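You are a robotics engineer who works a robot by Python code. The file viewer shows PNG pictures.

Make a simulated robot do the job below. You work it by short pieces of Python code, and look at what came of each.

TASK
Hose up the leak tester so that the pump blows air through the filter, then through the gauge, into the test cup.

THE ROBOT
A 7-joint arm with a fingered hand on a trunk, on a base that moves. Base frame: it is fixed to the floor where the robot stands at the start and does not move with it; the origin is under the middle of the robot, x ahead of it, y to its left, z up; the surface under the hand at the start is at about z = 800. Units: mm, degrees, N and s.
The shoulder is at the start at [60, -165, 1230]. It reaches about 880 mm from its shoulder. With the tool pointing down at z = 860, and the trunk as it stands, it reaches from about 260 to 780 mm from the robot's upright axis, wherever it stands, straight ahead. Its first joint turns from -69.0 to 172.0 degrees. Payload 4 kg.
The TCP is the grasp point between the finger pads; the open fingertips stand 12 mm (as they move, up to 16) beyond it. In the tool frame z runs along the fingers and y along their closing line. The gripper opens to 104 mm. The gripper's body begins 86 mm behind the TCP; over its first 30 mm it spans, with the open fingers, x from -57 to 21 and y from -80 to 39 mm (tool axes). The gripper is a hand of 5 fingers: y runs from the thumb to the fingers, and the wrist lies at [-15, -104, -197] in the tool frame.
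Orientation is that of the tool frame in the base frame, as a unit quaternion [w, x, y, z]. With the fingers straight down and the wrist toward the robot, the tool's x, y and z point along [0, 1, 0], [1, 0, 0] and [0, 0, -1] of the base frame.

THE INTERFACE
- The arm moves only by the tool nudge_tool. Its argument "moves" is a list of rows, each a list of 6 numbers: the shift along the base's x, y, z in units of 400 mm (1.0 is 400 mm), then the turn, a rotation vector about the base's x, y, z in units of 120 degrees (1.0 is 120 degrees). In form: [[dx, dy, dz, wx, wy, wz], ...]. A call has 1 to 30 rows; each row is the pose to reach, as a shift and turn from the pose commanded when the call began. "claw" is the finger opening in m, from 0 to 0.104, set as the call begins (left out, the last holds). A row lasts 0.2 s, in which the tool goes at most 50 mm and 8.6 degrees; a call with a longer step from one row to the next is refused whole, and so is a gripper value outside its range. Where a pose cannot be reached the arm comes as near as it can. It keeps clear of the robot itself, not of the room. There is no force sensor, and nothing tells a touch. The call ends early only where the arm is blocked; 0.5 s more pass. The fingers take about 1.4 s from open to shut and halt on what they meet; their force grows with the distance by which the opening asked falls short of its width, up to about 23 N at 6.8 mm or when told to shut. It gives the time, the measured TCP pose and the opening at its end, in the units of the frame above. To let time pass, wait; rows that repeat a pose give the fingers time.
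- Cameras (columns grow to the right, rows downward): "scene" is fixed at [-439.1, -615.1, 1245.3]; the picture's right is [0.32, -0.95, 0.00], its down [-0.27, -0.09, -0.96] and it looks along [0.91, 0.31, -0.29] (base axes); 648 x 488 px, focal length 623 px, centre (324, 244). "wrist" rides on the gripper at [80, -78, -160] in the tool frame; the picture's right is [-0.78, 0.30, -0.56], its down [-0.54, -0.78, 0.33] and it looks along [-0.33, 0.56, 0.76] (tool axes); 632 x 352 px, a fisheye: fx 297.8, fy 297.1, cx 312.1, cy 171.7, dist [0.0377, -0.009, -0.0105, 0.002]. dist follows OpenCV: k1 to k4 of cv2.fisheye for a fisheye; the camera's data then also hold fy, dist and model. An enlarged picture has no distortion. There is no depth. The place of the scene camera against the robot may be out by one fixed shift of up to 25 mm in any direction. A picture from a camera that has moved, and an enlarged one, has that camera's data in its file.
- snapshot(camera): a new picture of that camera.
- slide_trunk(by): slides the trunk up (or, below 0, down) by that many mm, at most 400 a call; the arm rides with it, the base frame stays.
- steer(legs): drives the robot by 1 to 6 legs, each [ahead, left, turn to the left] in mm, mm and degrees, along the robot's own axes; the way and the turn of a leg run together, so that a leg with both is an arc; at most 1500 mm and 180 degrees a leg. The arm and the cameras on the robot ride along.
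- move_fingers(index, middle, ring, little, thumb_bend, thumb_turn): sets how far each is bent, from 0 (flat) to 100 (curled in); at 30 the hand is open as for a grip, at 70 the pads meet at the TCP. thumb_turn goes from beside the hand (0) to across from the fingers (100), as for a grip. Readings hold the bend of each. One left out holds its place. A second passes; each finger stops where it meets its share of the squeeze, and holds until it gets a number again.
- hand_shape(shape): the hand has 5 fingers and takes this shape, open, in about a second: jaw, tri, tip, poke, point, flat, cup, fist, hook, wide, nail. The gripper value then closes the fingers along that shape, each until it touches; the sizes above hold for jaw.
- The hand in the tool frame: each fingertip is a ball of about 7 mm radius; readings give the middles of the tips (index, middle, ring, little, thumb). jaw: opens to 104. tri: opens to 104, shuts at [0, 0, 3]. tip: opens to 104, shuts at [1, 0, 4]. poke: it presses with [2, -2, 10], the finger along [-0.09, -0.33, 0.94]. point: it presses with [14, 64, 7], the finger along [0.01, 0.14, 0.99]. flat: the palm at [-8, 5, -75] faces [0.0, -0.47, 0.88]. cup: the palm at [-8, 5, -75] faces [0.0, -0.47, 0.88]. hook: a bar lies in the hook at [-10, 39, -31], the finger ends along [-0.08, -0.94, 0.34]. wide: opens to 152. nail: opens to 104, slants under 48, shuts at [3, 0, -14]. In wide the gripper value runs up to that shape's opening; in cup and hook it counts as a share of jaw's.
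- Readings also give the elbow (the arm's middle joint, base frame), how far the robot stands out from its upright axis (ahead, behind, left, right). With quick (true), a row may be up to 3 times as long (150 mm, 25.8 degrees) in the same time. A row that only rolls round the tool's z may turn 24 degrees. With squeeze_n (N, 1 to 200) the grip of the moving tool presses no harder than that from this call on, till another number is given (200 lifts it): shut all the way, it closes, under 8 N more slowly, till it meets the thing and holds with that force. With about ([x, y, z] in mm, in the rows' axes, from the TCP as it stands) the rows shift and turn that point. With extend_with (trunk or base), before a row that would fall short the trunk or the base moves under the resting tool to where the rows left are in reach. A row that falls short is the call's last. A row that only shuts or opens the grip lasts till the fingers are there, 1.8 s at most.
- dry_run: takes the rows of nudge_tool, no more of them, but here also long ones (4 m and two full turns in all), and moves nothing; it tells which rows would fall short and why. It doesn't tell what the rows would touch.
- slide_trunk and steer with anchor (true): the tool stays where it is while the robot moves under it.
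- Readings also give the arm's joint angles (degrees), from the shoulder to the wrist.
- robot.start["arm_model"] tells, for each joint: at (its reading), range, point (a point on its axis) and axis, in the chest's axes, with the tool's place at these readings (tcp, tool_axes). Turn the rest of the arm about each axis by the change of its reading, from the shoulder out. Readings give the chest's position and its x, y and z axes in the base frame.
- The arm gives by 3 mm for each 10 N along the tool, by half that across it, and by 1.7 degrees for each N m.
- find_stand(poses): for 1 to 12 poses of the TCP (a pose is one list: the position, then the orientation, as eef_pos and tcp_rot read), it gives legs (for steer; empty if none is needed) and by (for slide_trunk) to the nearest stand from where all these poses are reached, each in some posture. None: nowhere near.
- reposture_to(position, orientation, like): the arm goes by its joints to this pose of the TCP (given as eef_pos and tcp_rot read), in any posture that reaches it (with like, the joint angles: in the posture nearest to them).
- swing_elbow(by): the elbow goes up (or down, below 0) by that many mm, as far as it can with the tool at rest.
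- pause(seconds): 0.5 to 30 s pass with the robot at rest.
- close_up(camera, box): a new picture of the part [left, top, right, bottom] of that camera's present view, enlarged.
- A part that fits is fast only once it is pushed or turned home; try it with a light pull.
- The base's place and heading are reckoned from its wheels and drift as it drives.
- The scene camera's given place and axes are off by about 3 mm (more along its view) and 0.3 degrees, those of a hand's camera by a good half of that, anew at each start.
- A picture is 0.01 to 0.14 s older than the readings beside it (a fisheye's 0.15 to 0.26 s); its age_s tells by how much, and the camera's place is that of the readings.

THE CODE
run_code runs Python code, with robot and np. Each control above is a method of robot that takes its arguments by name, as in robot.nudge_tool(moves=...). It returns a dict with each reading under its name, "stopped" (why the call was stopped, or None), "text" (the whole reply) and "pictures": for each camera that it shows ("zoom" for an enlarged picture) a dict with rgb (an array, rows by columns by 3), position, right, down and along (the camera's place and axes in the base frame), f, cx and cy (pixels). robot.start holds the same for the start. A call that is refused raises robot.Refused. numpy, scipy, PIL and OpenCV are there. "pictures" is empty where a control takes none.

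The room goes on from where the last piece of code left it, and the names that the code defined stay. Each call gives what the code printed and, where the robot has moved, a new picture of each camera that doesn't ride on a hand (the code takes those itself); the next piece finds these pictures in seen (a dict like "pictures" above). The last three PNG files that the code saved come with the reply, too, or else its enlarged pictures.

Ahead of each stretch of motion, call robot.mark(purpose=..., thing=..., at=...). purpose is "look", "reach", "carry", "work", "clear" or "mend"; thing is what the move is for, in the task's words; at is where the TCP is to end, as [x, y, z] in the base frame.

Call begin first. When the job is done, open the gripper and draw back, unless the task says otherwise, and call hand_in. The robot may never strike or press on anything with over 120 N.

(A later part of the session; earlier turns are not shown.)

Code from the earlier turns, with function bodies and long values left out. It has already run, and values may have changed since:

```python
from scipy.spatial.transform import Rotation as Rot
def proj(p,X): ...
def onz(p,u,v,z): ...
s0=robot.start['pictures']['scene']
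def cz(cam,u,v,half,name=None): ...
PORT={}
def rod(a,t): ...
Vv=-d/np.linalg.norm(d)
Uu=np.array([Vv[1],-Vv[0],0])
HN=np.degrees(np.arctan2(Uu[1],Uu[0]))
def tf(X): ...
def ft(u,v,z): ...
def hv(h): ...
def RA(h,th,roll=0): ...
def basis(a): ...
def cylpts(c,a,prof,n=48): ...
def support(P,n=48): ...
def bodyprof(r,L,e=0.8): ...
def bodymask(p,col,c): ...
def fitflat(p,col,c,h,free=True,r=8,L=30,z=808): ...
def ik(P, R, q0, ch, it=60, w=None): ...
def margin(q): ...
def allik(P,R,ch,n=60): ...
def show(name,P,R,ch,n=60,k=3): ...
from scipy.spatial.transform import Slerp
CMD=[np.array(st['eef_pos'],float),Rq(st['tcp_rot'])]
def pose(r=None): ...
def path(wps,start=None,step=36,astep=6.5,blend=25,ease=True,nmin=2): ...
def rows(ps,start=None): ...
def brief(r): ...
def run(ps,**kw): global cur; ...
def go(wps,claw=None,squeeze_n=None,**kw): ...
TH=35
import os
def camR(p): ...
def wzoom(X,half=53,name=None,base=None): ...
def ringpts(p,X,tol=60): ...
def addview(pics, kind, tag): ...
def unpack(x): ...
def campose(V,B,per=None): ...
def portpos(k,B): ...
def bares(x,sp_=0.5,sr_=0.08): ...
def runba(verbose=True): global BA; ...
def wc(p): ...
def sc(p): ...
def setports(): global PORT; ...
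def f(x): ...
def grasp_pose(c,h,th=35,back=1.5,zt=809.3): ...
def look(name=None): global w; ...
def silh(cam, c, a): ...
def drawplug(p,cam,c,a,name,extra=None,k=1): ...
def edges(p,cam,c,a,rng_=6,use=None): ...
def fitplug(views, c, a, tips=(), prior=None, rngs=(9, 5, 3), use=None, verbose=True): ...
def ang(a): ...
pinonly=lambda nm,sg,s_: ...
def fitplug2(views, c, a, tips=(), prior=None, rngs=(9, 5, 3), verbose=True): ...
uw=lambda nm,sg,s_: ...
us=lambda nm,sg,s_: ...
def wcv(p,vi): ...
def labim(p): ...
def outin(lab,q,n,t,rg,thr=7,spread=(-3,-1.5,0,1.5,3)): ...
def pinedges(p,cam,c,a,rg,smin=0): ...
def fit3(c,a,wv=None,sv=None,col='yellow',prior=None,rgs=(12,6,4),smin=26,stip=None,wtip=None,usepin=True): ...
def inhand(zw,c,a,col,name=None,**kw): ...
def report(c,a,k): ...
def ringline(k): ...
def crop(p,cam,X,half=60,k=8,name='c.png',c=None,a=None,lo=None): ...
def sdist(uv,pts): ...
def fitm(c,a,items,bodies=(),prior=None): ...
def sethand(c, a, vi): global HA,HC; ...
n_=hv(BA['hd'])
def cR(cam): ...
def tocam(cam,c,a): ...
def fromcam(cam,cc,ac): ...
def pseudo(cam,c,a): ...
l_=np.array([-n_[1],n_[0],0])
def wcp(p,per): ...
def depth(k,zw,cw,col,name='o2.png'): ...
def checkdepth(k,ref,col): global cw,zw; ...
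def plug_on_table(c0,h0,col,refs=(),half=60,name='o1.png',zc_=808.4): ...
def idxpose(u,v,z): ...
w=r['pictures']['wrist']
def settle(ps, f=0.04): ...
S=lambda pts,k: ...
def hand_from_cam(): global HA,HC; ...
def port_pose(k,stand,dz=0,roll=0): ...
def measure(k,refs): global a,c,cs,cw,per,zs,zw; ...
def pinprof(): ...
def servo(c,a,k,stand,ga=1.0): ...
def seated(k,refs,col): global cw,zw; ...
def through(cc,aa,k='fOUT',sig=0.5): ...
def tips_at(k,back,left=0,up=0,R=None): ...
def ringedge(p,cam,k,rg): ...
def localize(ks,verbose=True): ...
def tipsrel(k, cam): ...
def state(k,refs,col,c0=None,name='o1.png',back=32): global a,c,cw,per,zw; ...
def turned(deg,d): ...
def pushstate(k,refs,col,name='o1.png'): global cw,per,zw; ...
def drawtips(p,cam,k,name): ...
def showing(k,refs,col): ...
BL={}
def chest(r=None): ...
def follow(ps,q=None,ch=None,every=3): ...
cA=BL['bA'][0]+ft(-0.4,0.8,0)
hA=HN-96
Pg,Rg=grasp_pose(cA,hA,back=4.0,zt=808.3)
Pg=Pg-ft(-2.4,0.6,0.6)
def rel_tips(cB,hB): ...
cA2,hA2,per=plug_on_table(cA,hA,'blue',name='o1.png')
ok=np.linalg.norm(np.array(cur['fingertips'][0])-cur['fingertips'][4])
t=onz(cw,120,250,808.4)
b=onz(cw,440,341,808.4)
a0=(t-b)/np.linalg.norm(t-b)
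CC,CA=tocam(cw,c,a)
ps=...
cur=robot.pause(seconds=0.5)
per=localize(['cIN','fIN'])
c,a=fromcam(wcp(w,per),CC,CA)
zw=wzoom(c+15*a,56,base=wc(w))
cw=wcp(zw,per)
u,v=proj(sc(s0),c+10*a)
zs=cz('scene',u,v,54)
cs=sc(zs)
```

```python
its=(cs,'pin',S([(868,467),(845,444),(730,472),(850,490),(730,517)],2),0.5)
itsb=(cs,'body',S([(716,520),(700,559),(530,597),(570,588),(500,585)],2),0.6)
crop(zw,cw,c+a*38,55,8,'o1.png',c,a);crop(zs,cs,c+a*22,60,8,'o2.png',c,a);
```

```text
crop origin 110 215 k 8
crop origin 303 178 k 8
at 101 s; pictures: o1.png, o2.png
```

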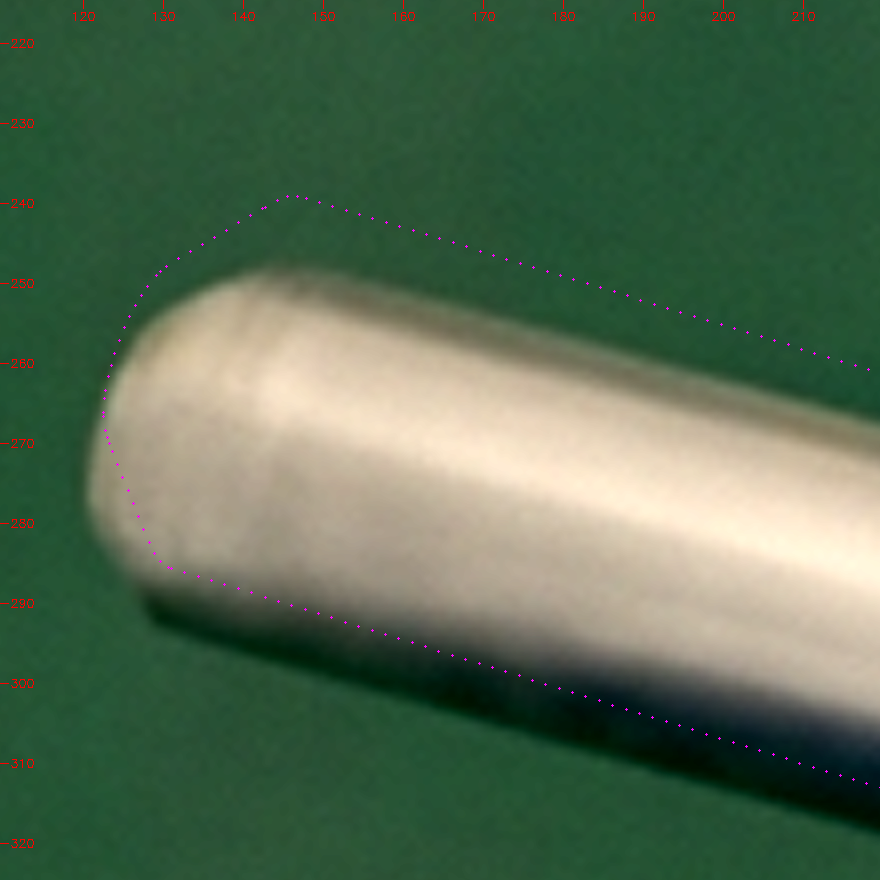

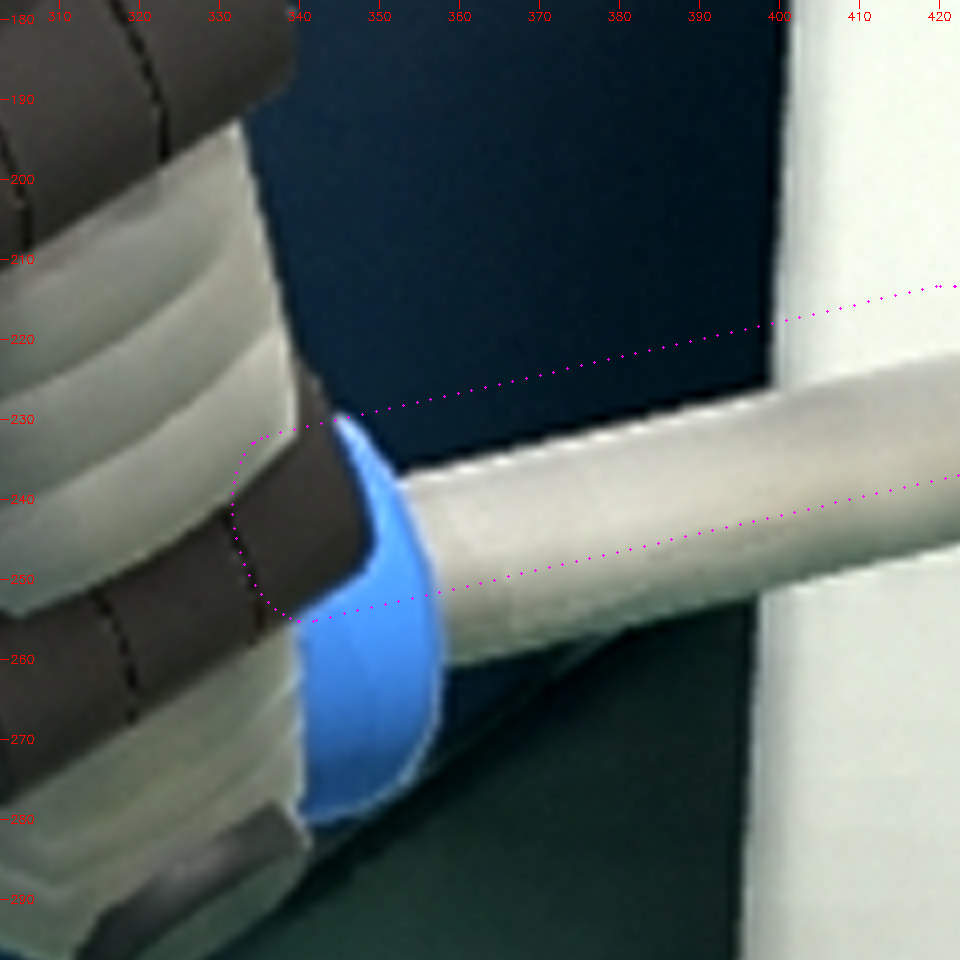

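```python
itw=(cw,'pin',[(121.5,268),(127,254.5),(145,247.3),(180,256.3),(215,266),(129,293),(170,305),(215,318)],0.8)
its=(cs,'pin',[(354,236.8),(375,231.7),(398,226),(420,222),(360,261),(397,251.5),(420,245.8),(433.7,233.5)],0.5)
itsb=(cs,'body',[(358,260),(354.5,275),(344,280.5),(347,230.5),(265,298.3),(285,293.7)],0.6)
c,a=fitm(c,a,[itw,its,itsb],[(zw,cw,'blue')]);print(tf(c),ang(a)-[HN,0])
CC,CA=tocam(cw,c,a);hand_from_cam()
c_,a_=fitm(c,a,[itw],[(zw,cw,'blue')]);print('wrist only',tf(c_),ang(a_)-[HN,0])
Pp,Rp=port_pose('pOUT',14);Pp=Pp-ft(-2,1.2,-0.3);print(tf(Pp))
run(path([(Pp-16*Uu-6*Vv+[0,0,6],Rp),(Pp-6*Uu,Rp),(Pp,Rp)],step=26,astep=6.5))
cur=robot.pause(seconds=0.5);brief(cur)
measure('pOUT',['pOUT','cIN'])
```

```text
res [-0.2  1.9 -0.2  0.1 -0.1  1.3  0.8  1.3]
   res [ 0.9  1.   1.4 -0.9  1.4  0.3  0.2  1.5]
   res [-0.2  1.6  1.2  1.3 -1.  -0.8]
   res 1.34
[ 568.6  -338.11  871.56] [-26.58  -0.01]
in hand [2.51 0.14 8.02] [ 0.82 -0.02  0.57]
   res [-0.9  1.1 -0.4  0.4  0.4  0.5  0.4  0.7]
   res 0.55
wrist only [ 568.24 -338.35  870.26] [-25.45   3.16]
[ 633.36 -256.45  856.99]
t 103.3 stopped None | uvz [ 632.35 -253.86  856.8 ] err [-1.01  2.59 -0.19] rot err [-0.08  0.06 -0.1 ] gap 7.0
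  q [12.3, 12.2, 7.2, 98.4, -31.9, -86.5, 105.6] elbow [ 206.23 -189.92  909.9 ] tips [3.1, 10.1, 4.3] [2.3, -12.2, 3.1] trunk [-725.0, 185.0] base [-1.8, 0.3, -0.1]
t 103.8 stopped None | uvz [ 632.28 -253.98  856.8 ] err [-1.08  2.47 -0.19] rot err [-0.05  0.02 -0.22] gap 7.0
  q [12.3, 12.2, 7.2, 98.4, -31.9, -86.5, 105.7] elbow [ 206.23 -189.92  909.9 ] tips [3.1, 10.1, 4.3] [2.3, -12.2, 3.1] trunk [-725.0, 185.0] base [-1.8, 0.3, -0.1]
rings [('pOUT', 48, 0.55), ('cIN', 48, 0.41)] per [ 0.68 -0.31  0.17 -0.06 -0.07 -0.06]
tip rel port (in,left,up) [-12.59   0.44   0.24] body [-55.79   0.57   0.27] yaw,pitch [-0.17 -0.04]
at 104 s; pictures: scene, w.png, o1.png, o2.png
```

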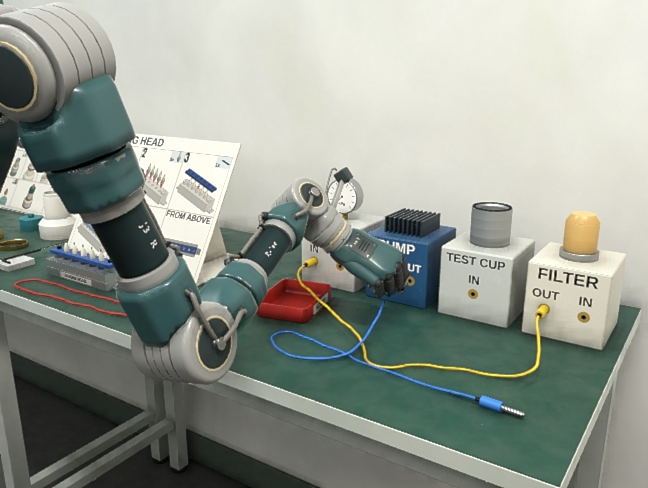

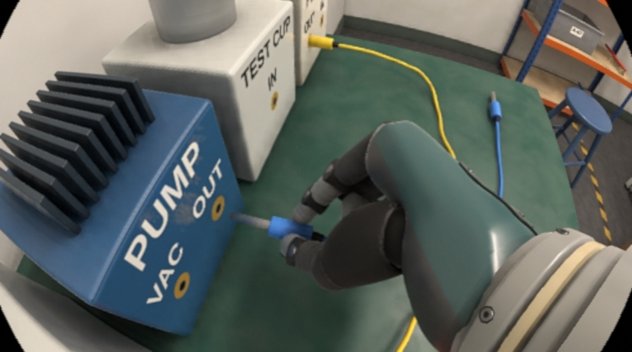

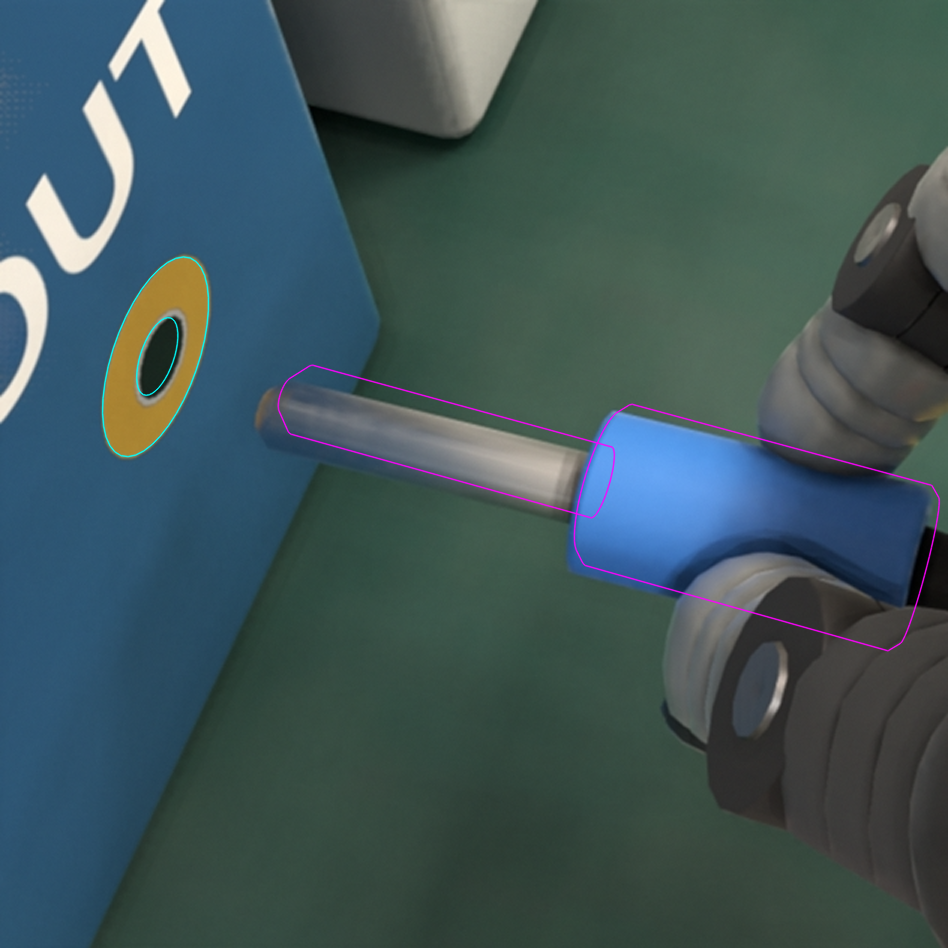

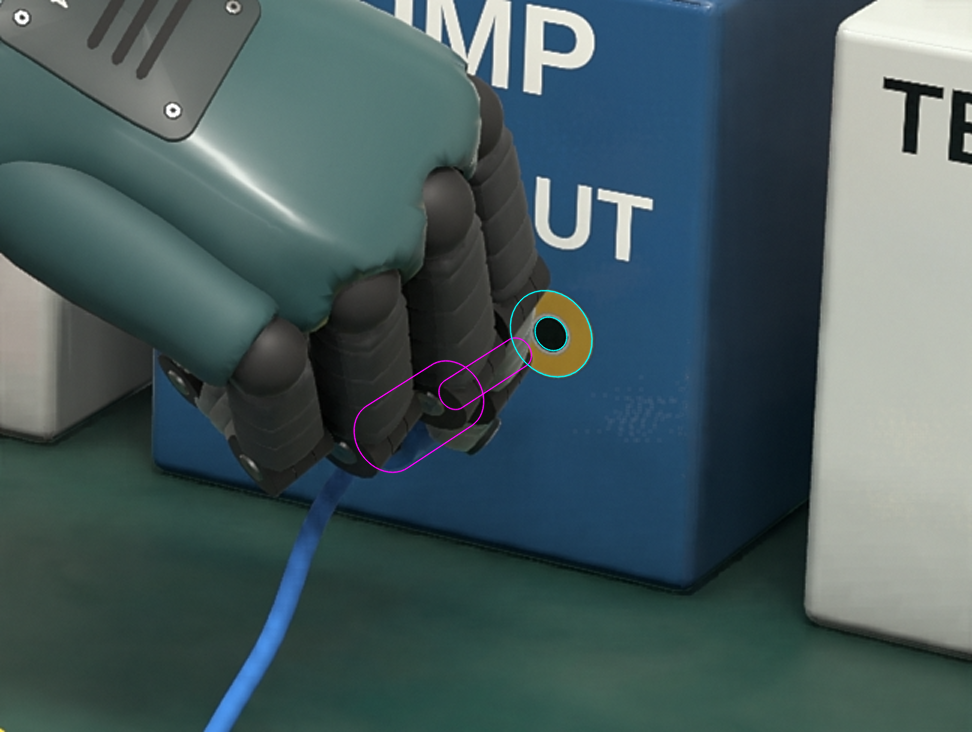

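```python
crop(zw,cw,c+a*33,80,6,'o1.png',c,a);crop(zs,cs,c+a*12,80,6,'o2.png',c,a);crop(zw,cw,c,130,4,'o3.png');
```

```text
crop origin 183 203 k 6
crop origin 218 184 k 6
crop origin 375 219 k 4
at 104 s; pictures: o1.png, o2.png, o3.png
```

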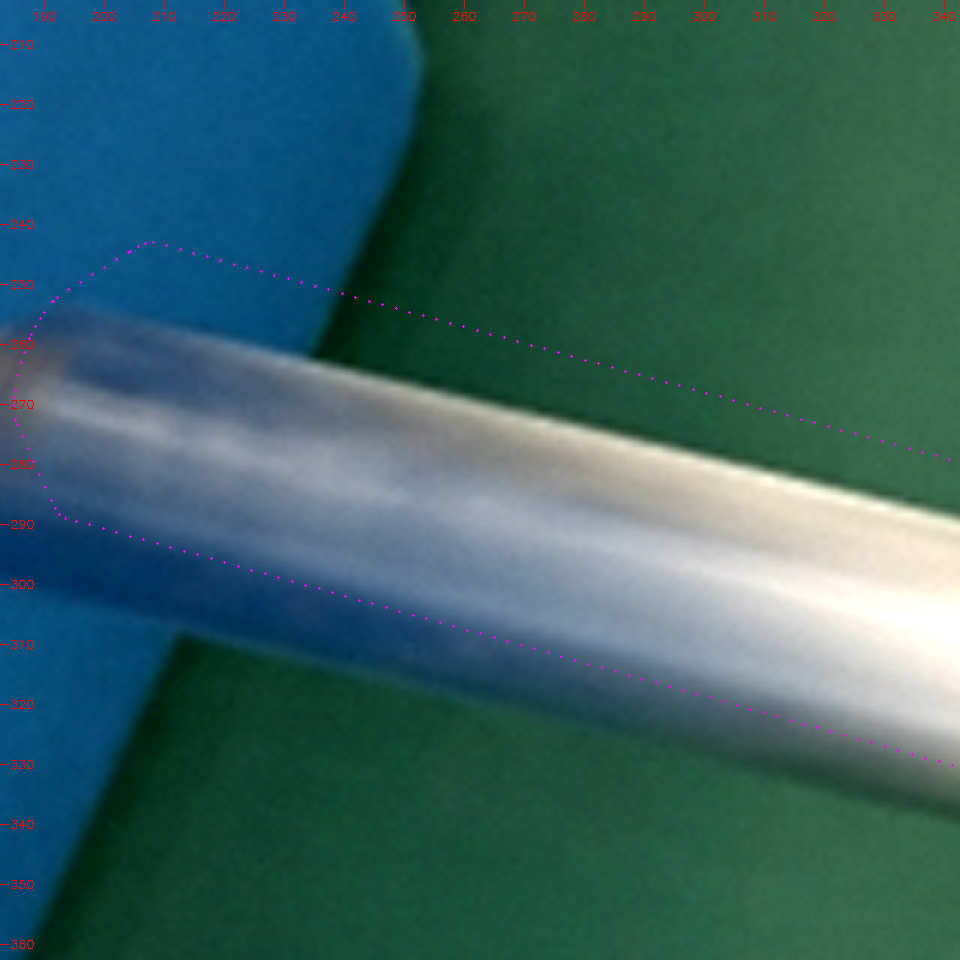

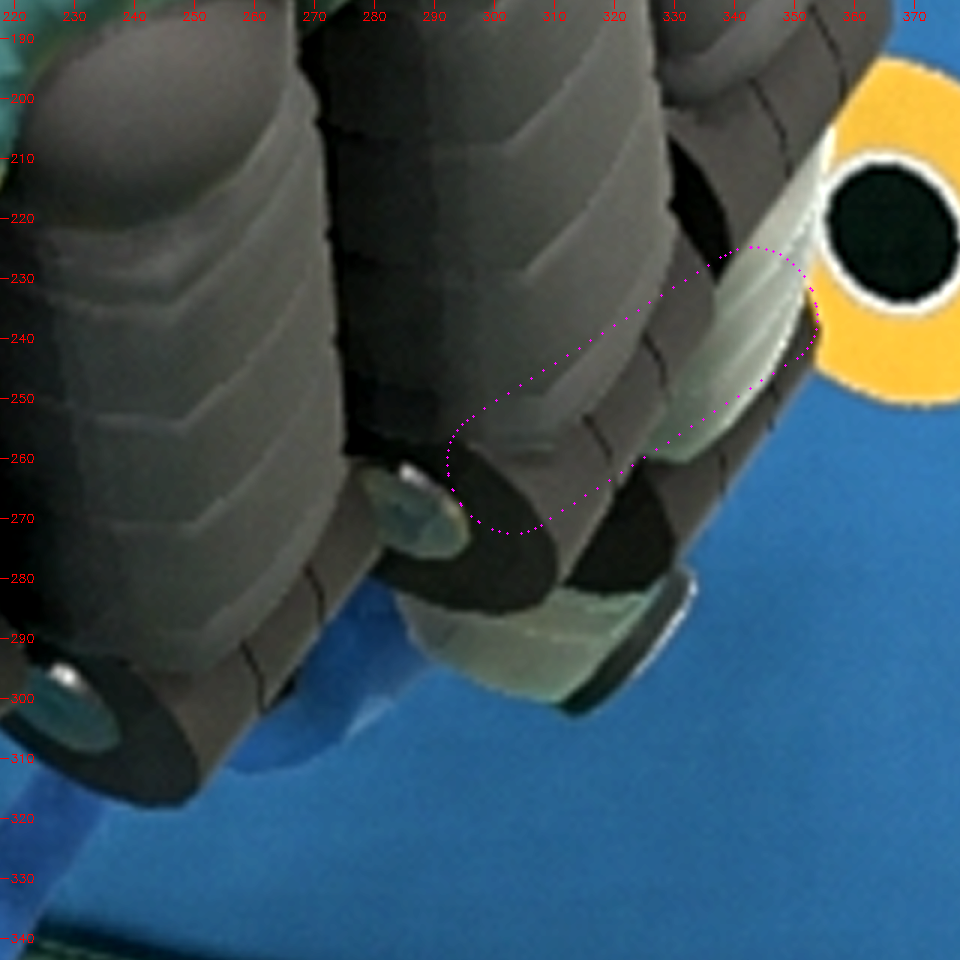

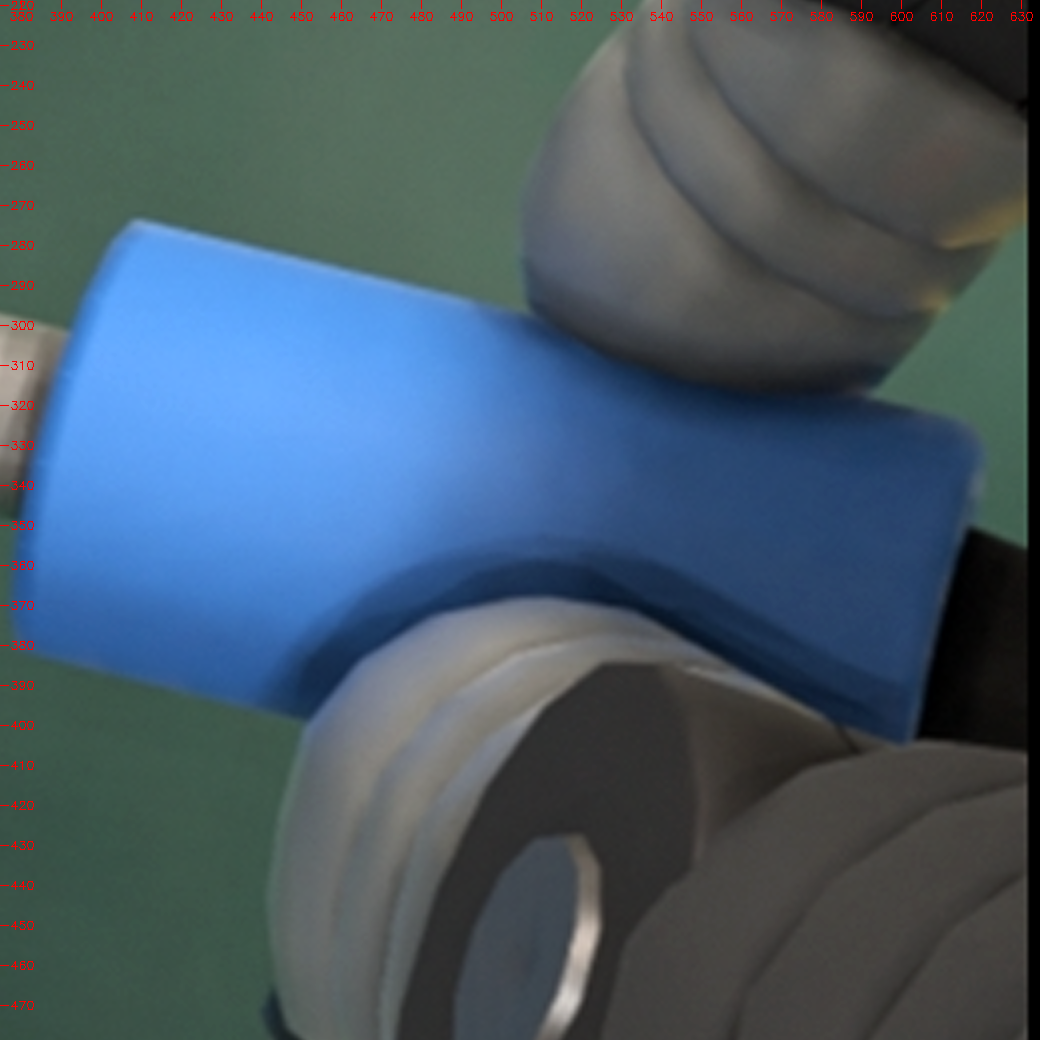

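```python
itw=(cw,'pin',[(170,279),(196,253.5),(234,262),(290,275.8),(340,288.5),(190,302),(213,308),(260,319.5),(338,338.5)],0.8)
itwb=(cw,'body',[(409,273),(460,286),(500,296),(600,319.3),(620.5,335),(396,293),(385,323),(377,365),(384,382.5),(445,397.5)],0.8)
itsb=(cs,'body',[(262,312.3),(272,309.5),(282,302.5),(290,296.5)],0.5)
cprev,aprev=c.copy(),a.copy();vd=(c-cw['position']);vd/=np.linalg.norm(vd)
for items,pr in (([itw,itwb],None),([itw,itwb,itsb],None),([itw,itwb,itsb],lambda cc,aa:[(cc-cprev)@vd/0.7,(aa-aprev)@vd/0.025])):
    c,a=fitm(cprev,aprev,items,prior=pr);report(c,a,'pOUT')
```

```text
res [-0.1 -0.8  0.2  0.1 -0.5 -0.   0.3  0.  -0.4]
   res [ 2.6 -1.1 -1.4  0.   0.9 -1.1 -0.1  0.3 -0.7 -0.9]
tip rel port (in,left,up) [-12.3    3.47   3.09] body [-55.39   1.38   0.84] yaw,pitch [2.78 2.99]
   res [ 1.  -0.4  0.3  0.1 -0.5 -0.2  0.1 -0.2 -0.3]
   res [ 2.4 -1.2 -1.7 -0.5  0.8 -1.6 -0.7  0.1 -0.5 -0.8]
   res [-1.6 -1.1  0.9  1.9]
tip rel port (in,left,up) [-12.26   3.32   2.66] body [-55.38   1.38   0.91] yaw,pitch [2.58 2.32]
   res [ 0.7 -0.4  0.4  0.  -0.5 -0.3  0.  -0.2 -0.3]
   res [ 2.3 -1.2 -1.7 -0.6  0.8 -1.6 -0.6  0.1 -0.5 -0.7]
   res [-1.8 -1.3  0.8  1.9]
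   res [-1.2 -2.3]
tip rel port (in,left,up) [-12.27   3.37   2.76] body [-55.39   1.37   0.92] yaw,pitch [2.65 2.44]
at 104 s; pictures: none, as the robot has not moved
```

```python
a_mid=a-1.3*np.pi/180*(-vd);a_mid/=np.linalg.norm(a_mid)
a_mid=a+np.radians(1.4)*(vd-(vd@a)*a);a_mid/=np.linalg.norm(a_mid)
c,a=fitm(c,a_mid,[itw,itwb,itsb],prior=lambda cc,aa:[(aa[2]-np.sin(np.radians(1.0)))/0.002]);report(c,a,'pOUT')
CC,CA=tocam(cw,c,a)
Pn,Rn=servo(c,a,'pOUT',2.2);print(tf(Pn-CMD[0]))
P0_,R0_=CMD[0].copy(),CMD[1]
run([(Pn-6*n_,Rn),(Pn-2*n_,Rn),(Pn,Rn)]);cur=robot.pause(seconds=0.5);brief(cur)
measure('pOUT',['pOUT','cIN']);os.remove('w.png');crop(zs,cs,c+a*22,70,7,'o2.png',c,a);
```

```text
res [ 3.5  0.6  0.6  0.2 -0.5 -0.2  0.1 -0.1 -0.2]
   res [ 2.3 -1.1 -1.5 -0.7  1.  -2.4 -1.8 -0.4 -0.3 -0.6]
   res [-1.  -0.3  0.9  1.2]
   res [1.5]
tip rel port (in,left,up) [-12.15   2.92   1.65] body [-55.31   1.31   0.77] yaw,pitch [2.14 1.17]
in hand [ 2.99 -0.47  7.73] [ 0.83 -0.07  0.55]
[10.   -1.06 -0.63]
t 104.6 stopped None | uvz [ 643.08 -256.75  855.2 ] err [-0.28  0.76 -1.16] rot err [-0.07  0.1   0.02] gap 8.7
  q [15.3, 11.9, 7.0, 94.9, -33.1, -87.8, 106.2] elbow [ 224.98 -186.08  913.8 ] tips [1.3, 10.0, 4.4] [4.6, -11.9, 2.3] trunk [-725.0, 185.0] base [-1.8, 0.3, -0.1]
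t 105.1 stopped None | uvz [ 643.08 -256.75  855.2 ] err [-0.28  0.76 -1.16] rot err [-0.07  0.1   0.02] gap 8.7
  q [15.3, 11.9, 7.0, 94.9, -33.1, -87.8, 106.2] elbow [ 224.98 -186.08  913.8 ] tips [1.3, 10.0, 4.4] [2.6, -12.9, 2.8] trunk [-725.0, 185.0] base [-1.8, 0.3, -0.1]
rings [('pOUT', 45, 0.39), ('cIN', 48, 0.46)] per [ 1.32  0.08  0.72 -0.07 -0.1  -0.06]
tip rel port (in,left,up) [-2.04 -0.76  0.22] body [-45.24  -0.87   0.18] yaw,pitch [0.15 0.06]
crop origin 244 184 k 7
at 105 s; pictures: scene, o1.png, o2.png
```

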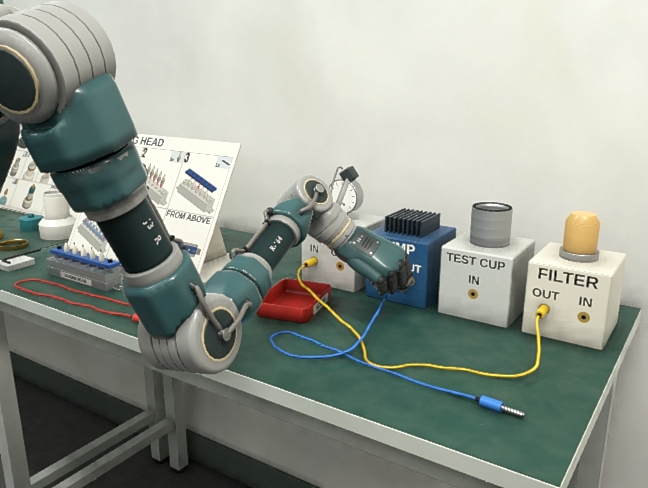

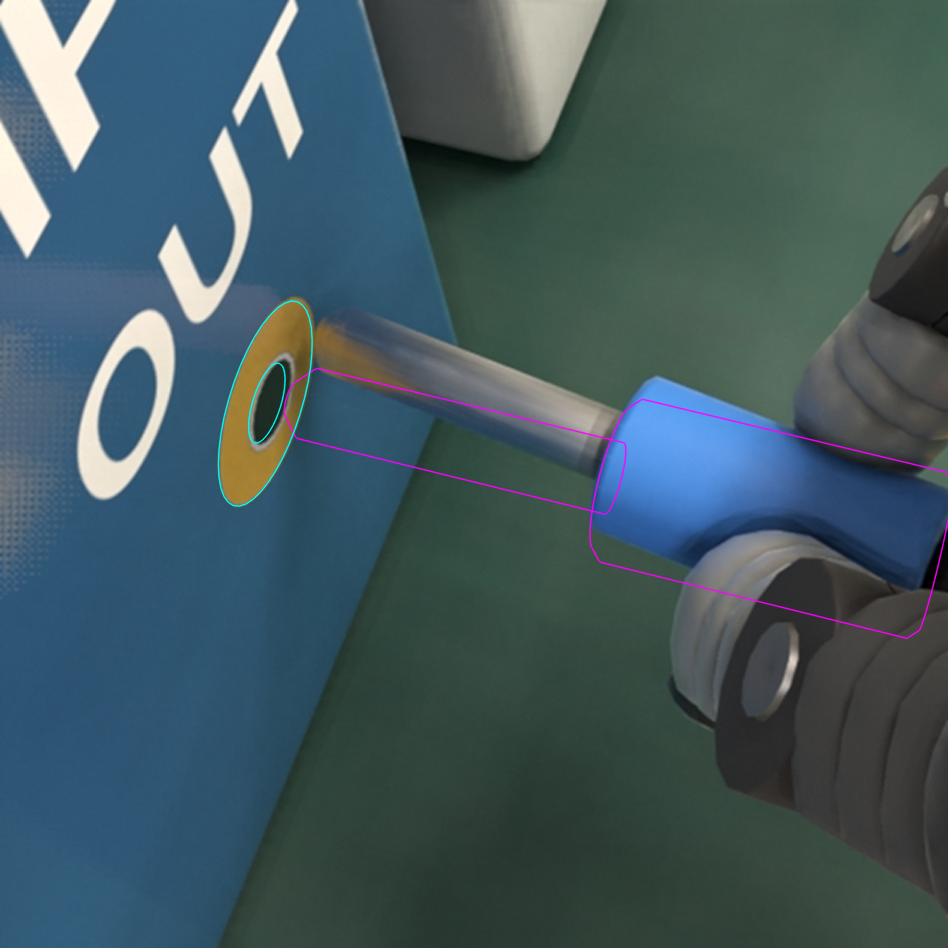

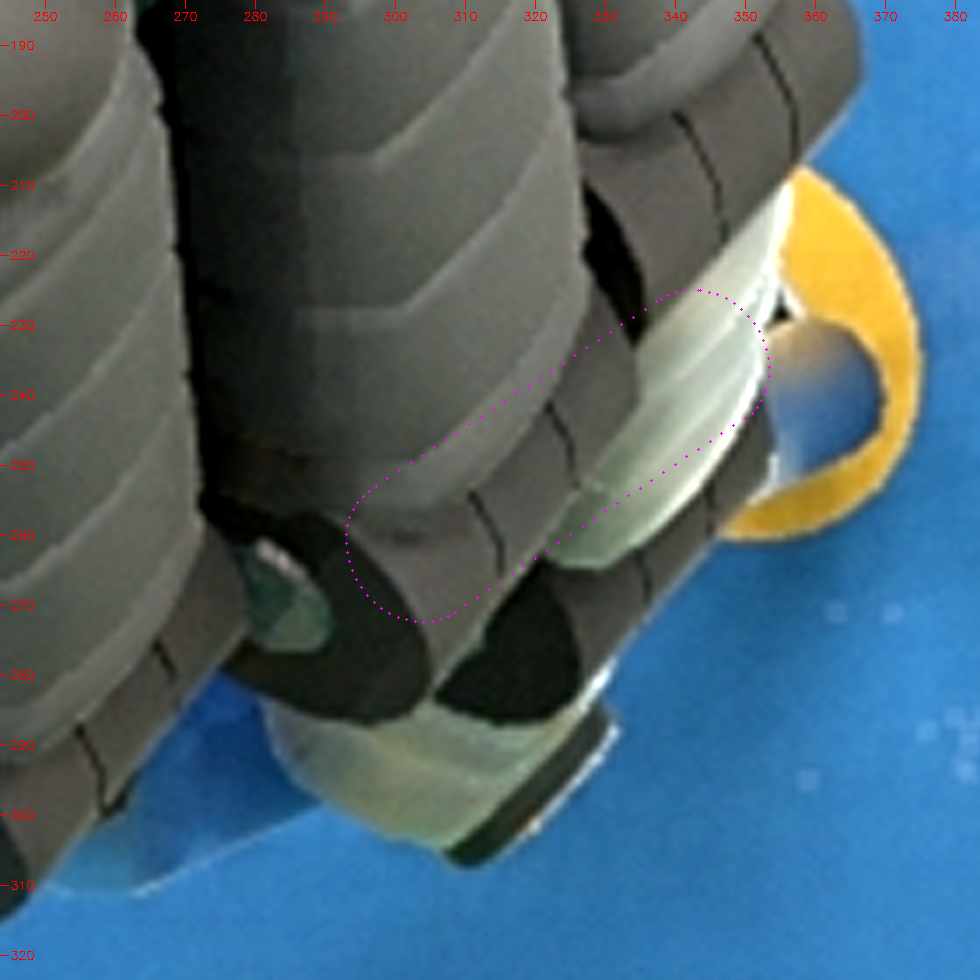

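```python
cur=robot.pause(seconds=1.0);brief(cur);print(cur['bend'])
measure('pOUT',['pOUT','cIN']);os.remove('w.png');crop(zs,cs,c+a*22,70,7,'o2.png',c,a);
```

```text
t 106.2 stopped None | uvz [ 642.96 -256.68  855.2 ] err [-0.41  0.83 -1.16] rot err [-0.07  0.1   0.02] gap 9.0
  q [15.3, 11.9, 7.0, 94.9, -33.1, -87.8, 106.2] elbow [ 224.98 -186.08  913.8 ] tips [1.3, 10.0, 4.4] [2.6, -12.9, 2.8] trunk [-725.0, 185.0] base [-1.8, 0.3, -0.1]
[68.0, 100.0, 100.0, 100.0, 66.0, 100.0]
rings [('pOUT', 47, 0.4), ('cIN', 48, 0.44)] per [ 1.4   0.14  0.77 -0.06 -0.1  -0.08]
tip rel port (in,left,up) [-2.13 -0.71  0.15] body [-45.33  -0.81   0.11] yaw,pitch [0.13 0.05]
crop origin 244 184 k 7
at 106 s; pictures: scene, o1.png, o2.png
```

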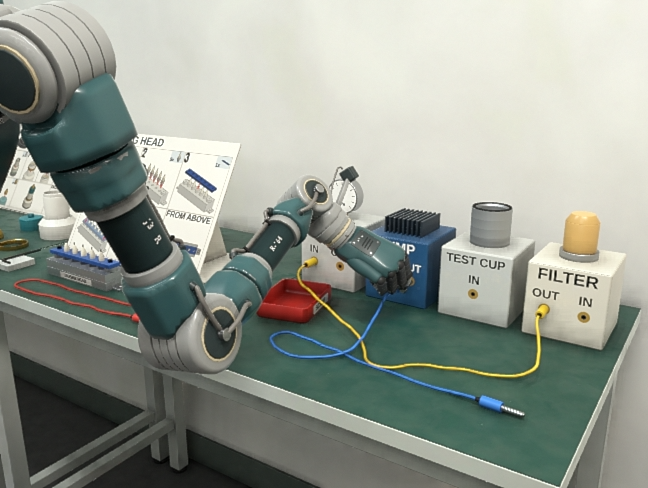

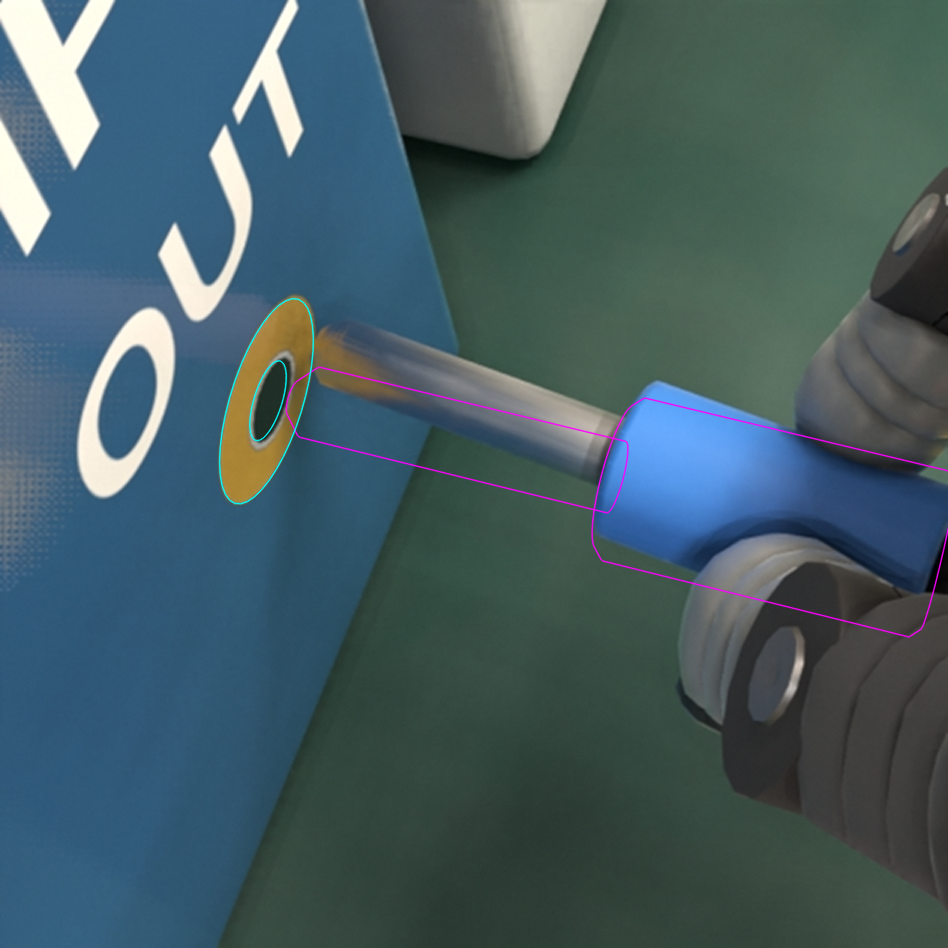

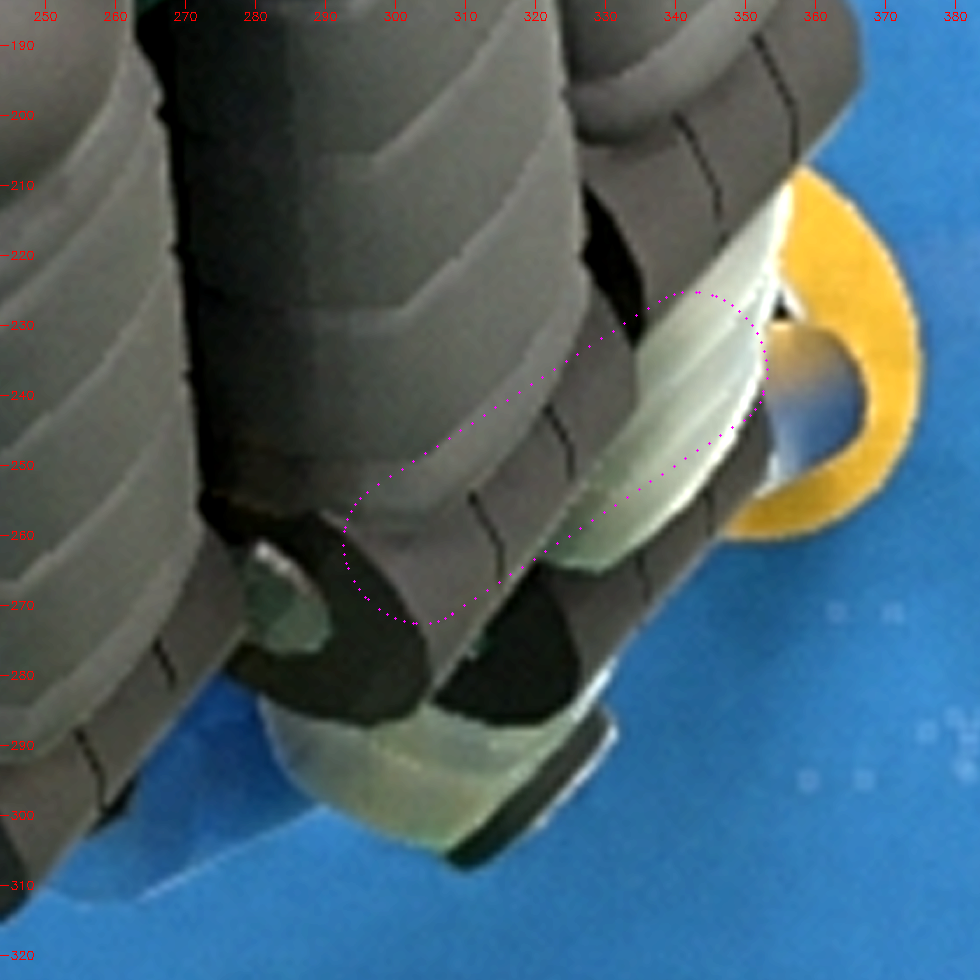

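```python
c0=c-0.3*l_;a0=Rot.from_rotvec([0,0,np.radians(-6)]).apply(a)
crop(zw,cw,c0+a0*33,80,6,'o1.png',c0,a0);crop(zw,cw,c,130,4,'o3.png');
```

```text
crop origin 202 178 k 6
crop origin 386 213 k 4
at 106 s; pictures: o1.png, o3.png
```

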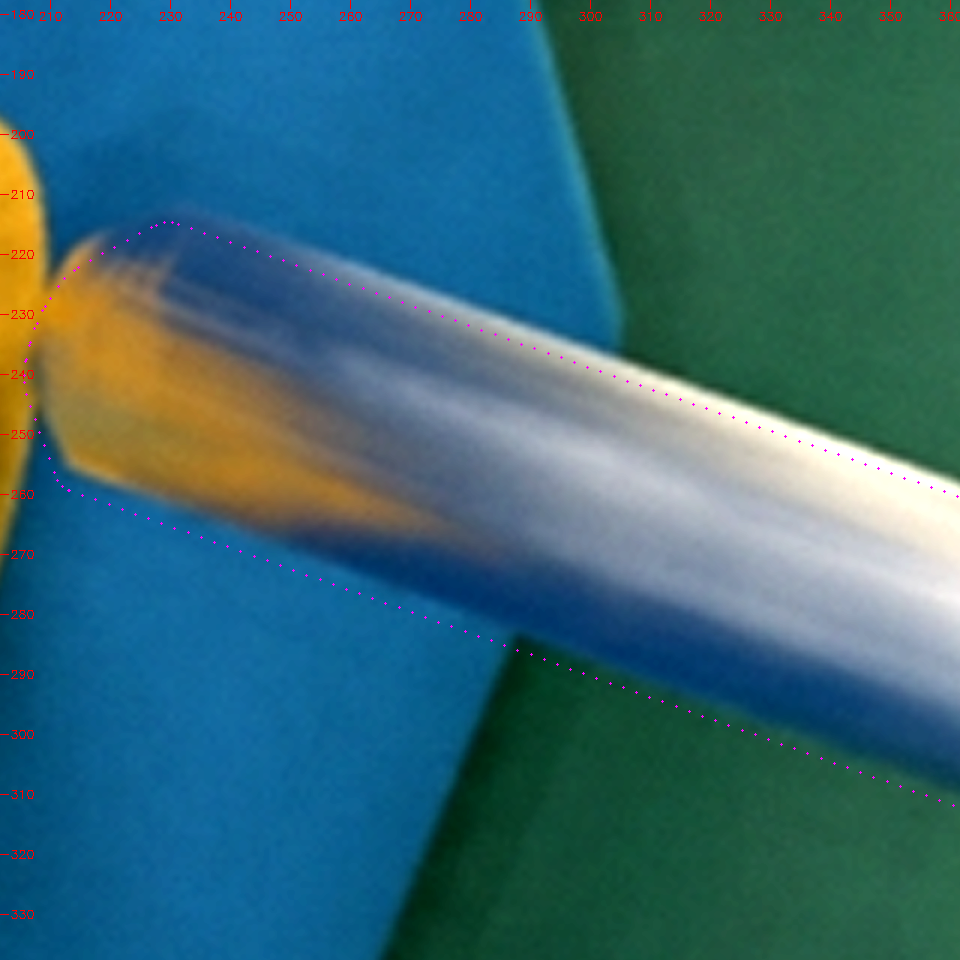

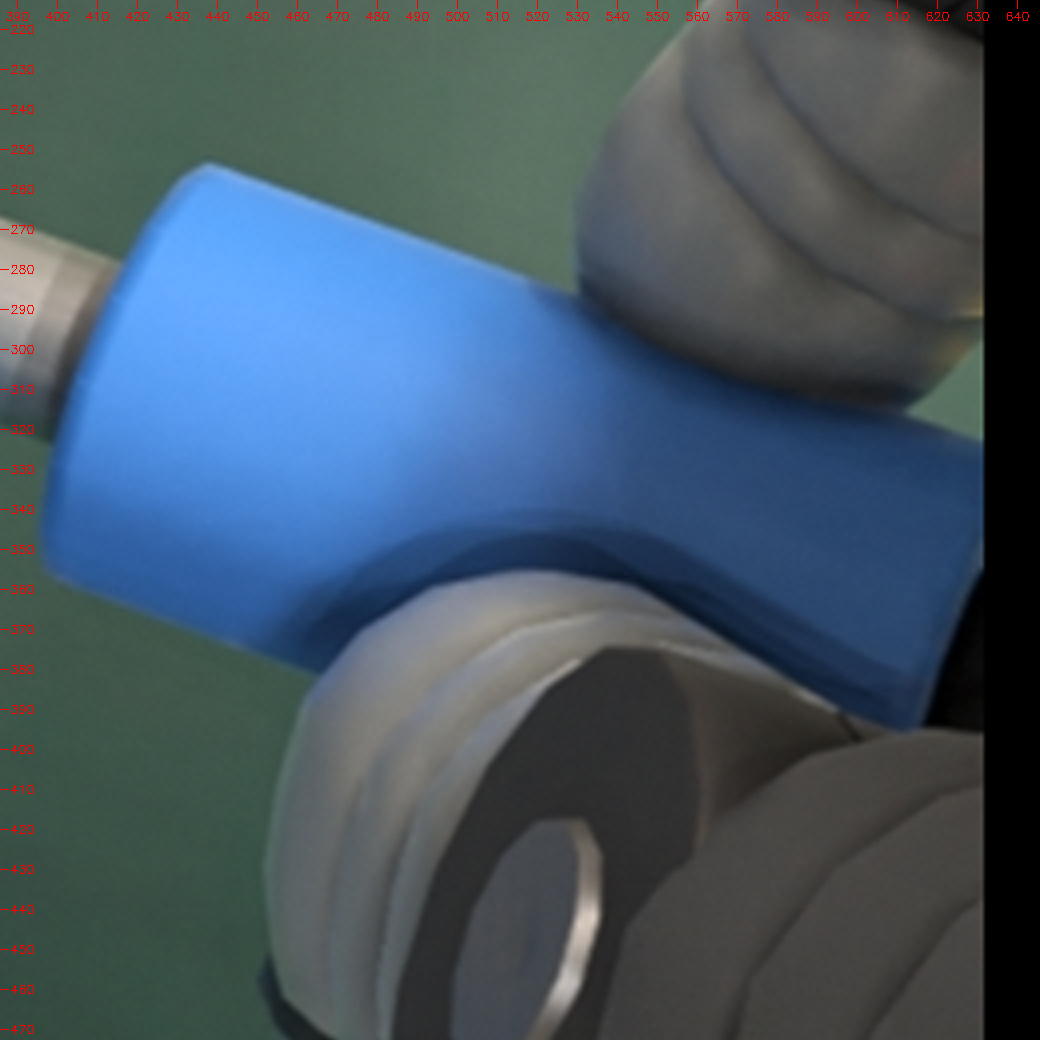

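```python
itw=(cw,'pin',[(208.3,238),(216,217.5),(232,212),(270,224.5),(305,236.8),(360,257.3),(214,256),(250,268),(287,282.5),(358,308.5)],0.8)
itwb=(cw,'body',[(438,253),(480,268.3),(525,284.5),(625,320.5),(422,273),(407,303),(396.5,340),(401,358),(455,378)],0.8)
its=(cs,'pin',[(357,229.5),(364,232.7),(367.3,241),(363,248.5),(354,254)],0.5)
itsb=(cs,'body',[(258,312.7),(270,309.3),(282,302.8),(289,299)],0.5)
c,a=fitm(c0,a0,[itw,itwb,its,itsb]);report(c,a,'pOUT')
CC,CA=tocam(cw,c,a)
Pn,Rn=servo(c,a,'pOUT',2.6);Pn=Pn+[0,0,0.3];print(tf(Pn-CMD[0]))
P0_,R0_=CMD[0].copy(),CMD[1];sl=Slerp([0,1],Rot.concatenate([R0_,Rn]))
run([(P0_+(Pn-P0_)*t-n_*b,sl([t])[0]) for t,b in((0.4,0.6),(0.8,0.5),(1,0))]);cur=robot.pause(seconds=0.5);brief(cur)
measure('pOUT',['pOUT','cIN']);os.remove('w.png');crop(zs,cs,c+a*22,70,7,'o2.png',c,a);
```

```text
res [ 1.3  3.1  1.3 -0.2  0.3 -0.2  3.5 -0.4  0.3 -0.1]
   res [ 2.  -0.4 -0.5 -0.2 -3.9 -3.1 -1.2  0.2 -0.7]
   res [-1.3 -0.2  0.4  0.7  2.5]
   res [-0.4 -0.1 -1.1 -1.6]
tip rel port (in,left,up) [-2.56 -6.09  0.29] body [-45.47  -1.05   0.3 ] yaw,pitch [-6.7  -0.02]
in hand [ 3.1  -0.31  7.59] [0.83 0.06 0.55]
[-0.3   0.27 -0.01]
t 107.4 stopped None | uvz [ 640.85 -255.8   855.6 ] err [-2.21  1.44 -0.76] rot err [-0.14  0.39  0.07] gap 9.0
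  q [12.5, 14.4, 7.1, 97.8, -27.7, -84.7, 101.8] elbow [ 211.01 -204.48  913.9 ] tips [1.3, 10.0, 4.4] [2.6, -12.9, 2.8] trunk [-725.0, 185.0] base [-1.8, 0.3, -0.1]
t 107.9 stopped None | uvz [ 640.93 -255.68  855.6 ] err [-2.14  1.56 -0.76] rot err [-0.11  0.39 -0.04] gap 9.0
  q [12.6, 14.4, 7.1, 97.8, -27.7, -84.7, 101.9] elbow [ 211.01 -204.48  913.9 ] tips [1.3, 10.0, 4.4] [2.6, -12.9, 2.8] trunk [-725.0, 185.0] base [-1.8, 0.3, -0.1]
rings [('pOUT', 45, 0.47), ('cIN', 48, 0.43)] per [ 0.84  0.04  0.63 -0.11 -0.05  0.03]
tip rel port (in,left,up) [-3.59  0.15  0.52] body [-46.79   0.2    0.74] yaw,pitch [-0.07 -0.29]
crop origin 243 184 k 7
at 108 s; pictures: scene, o1.png, o2.png
```

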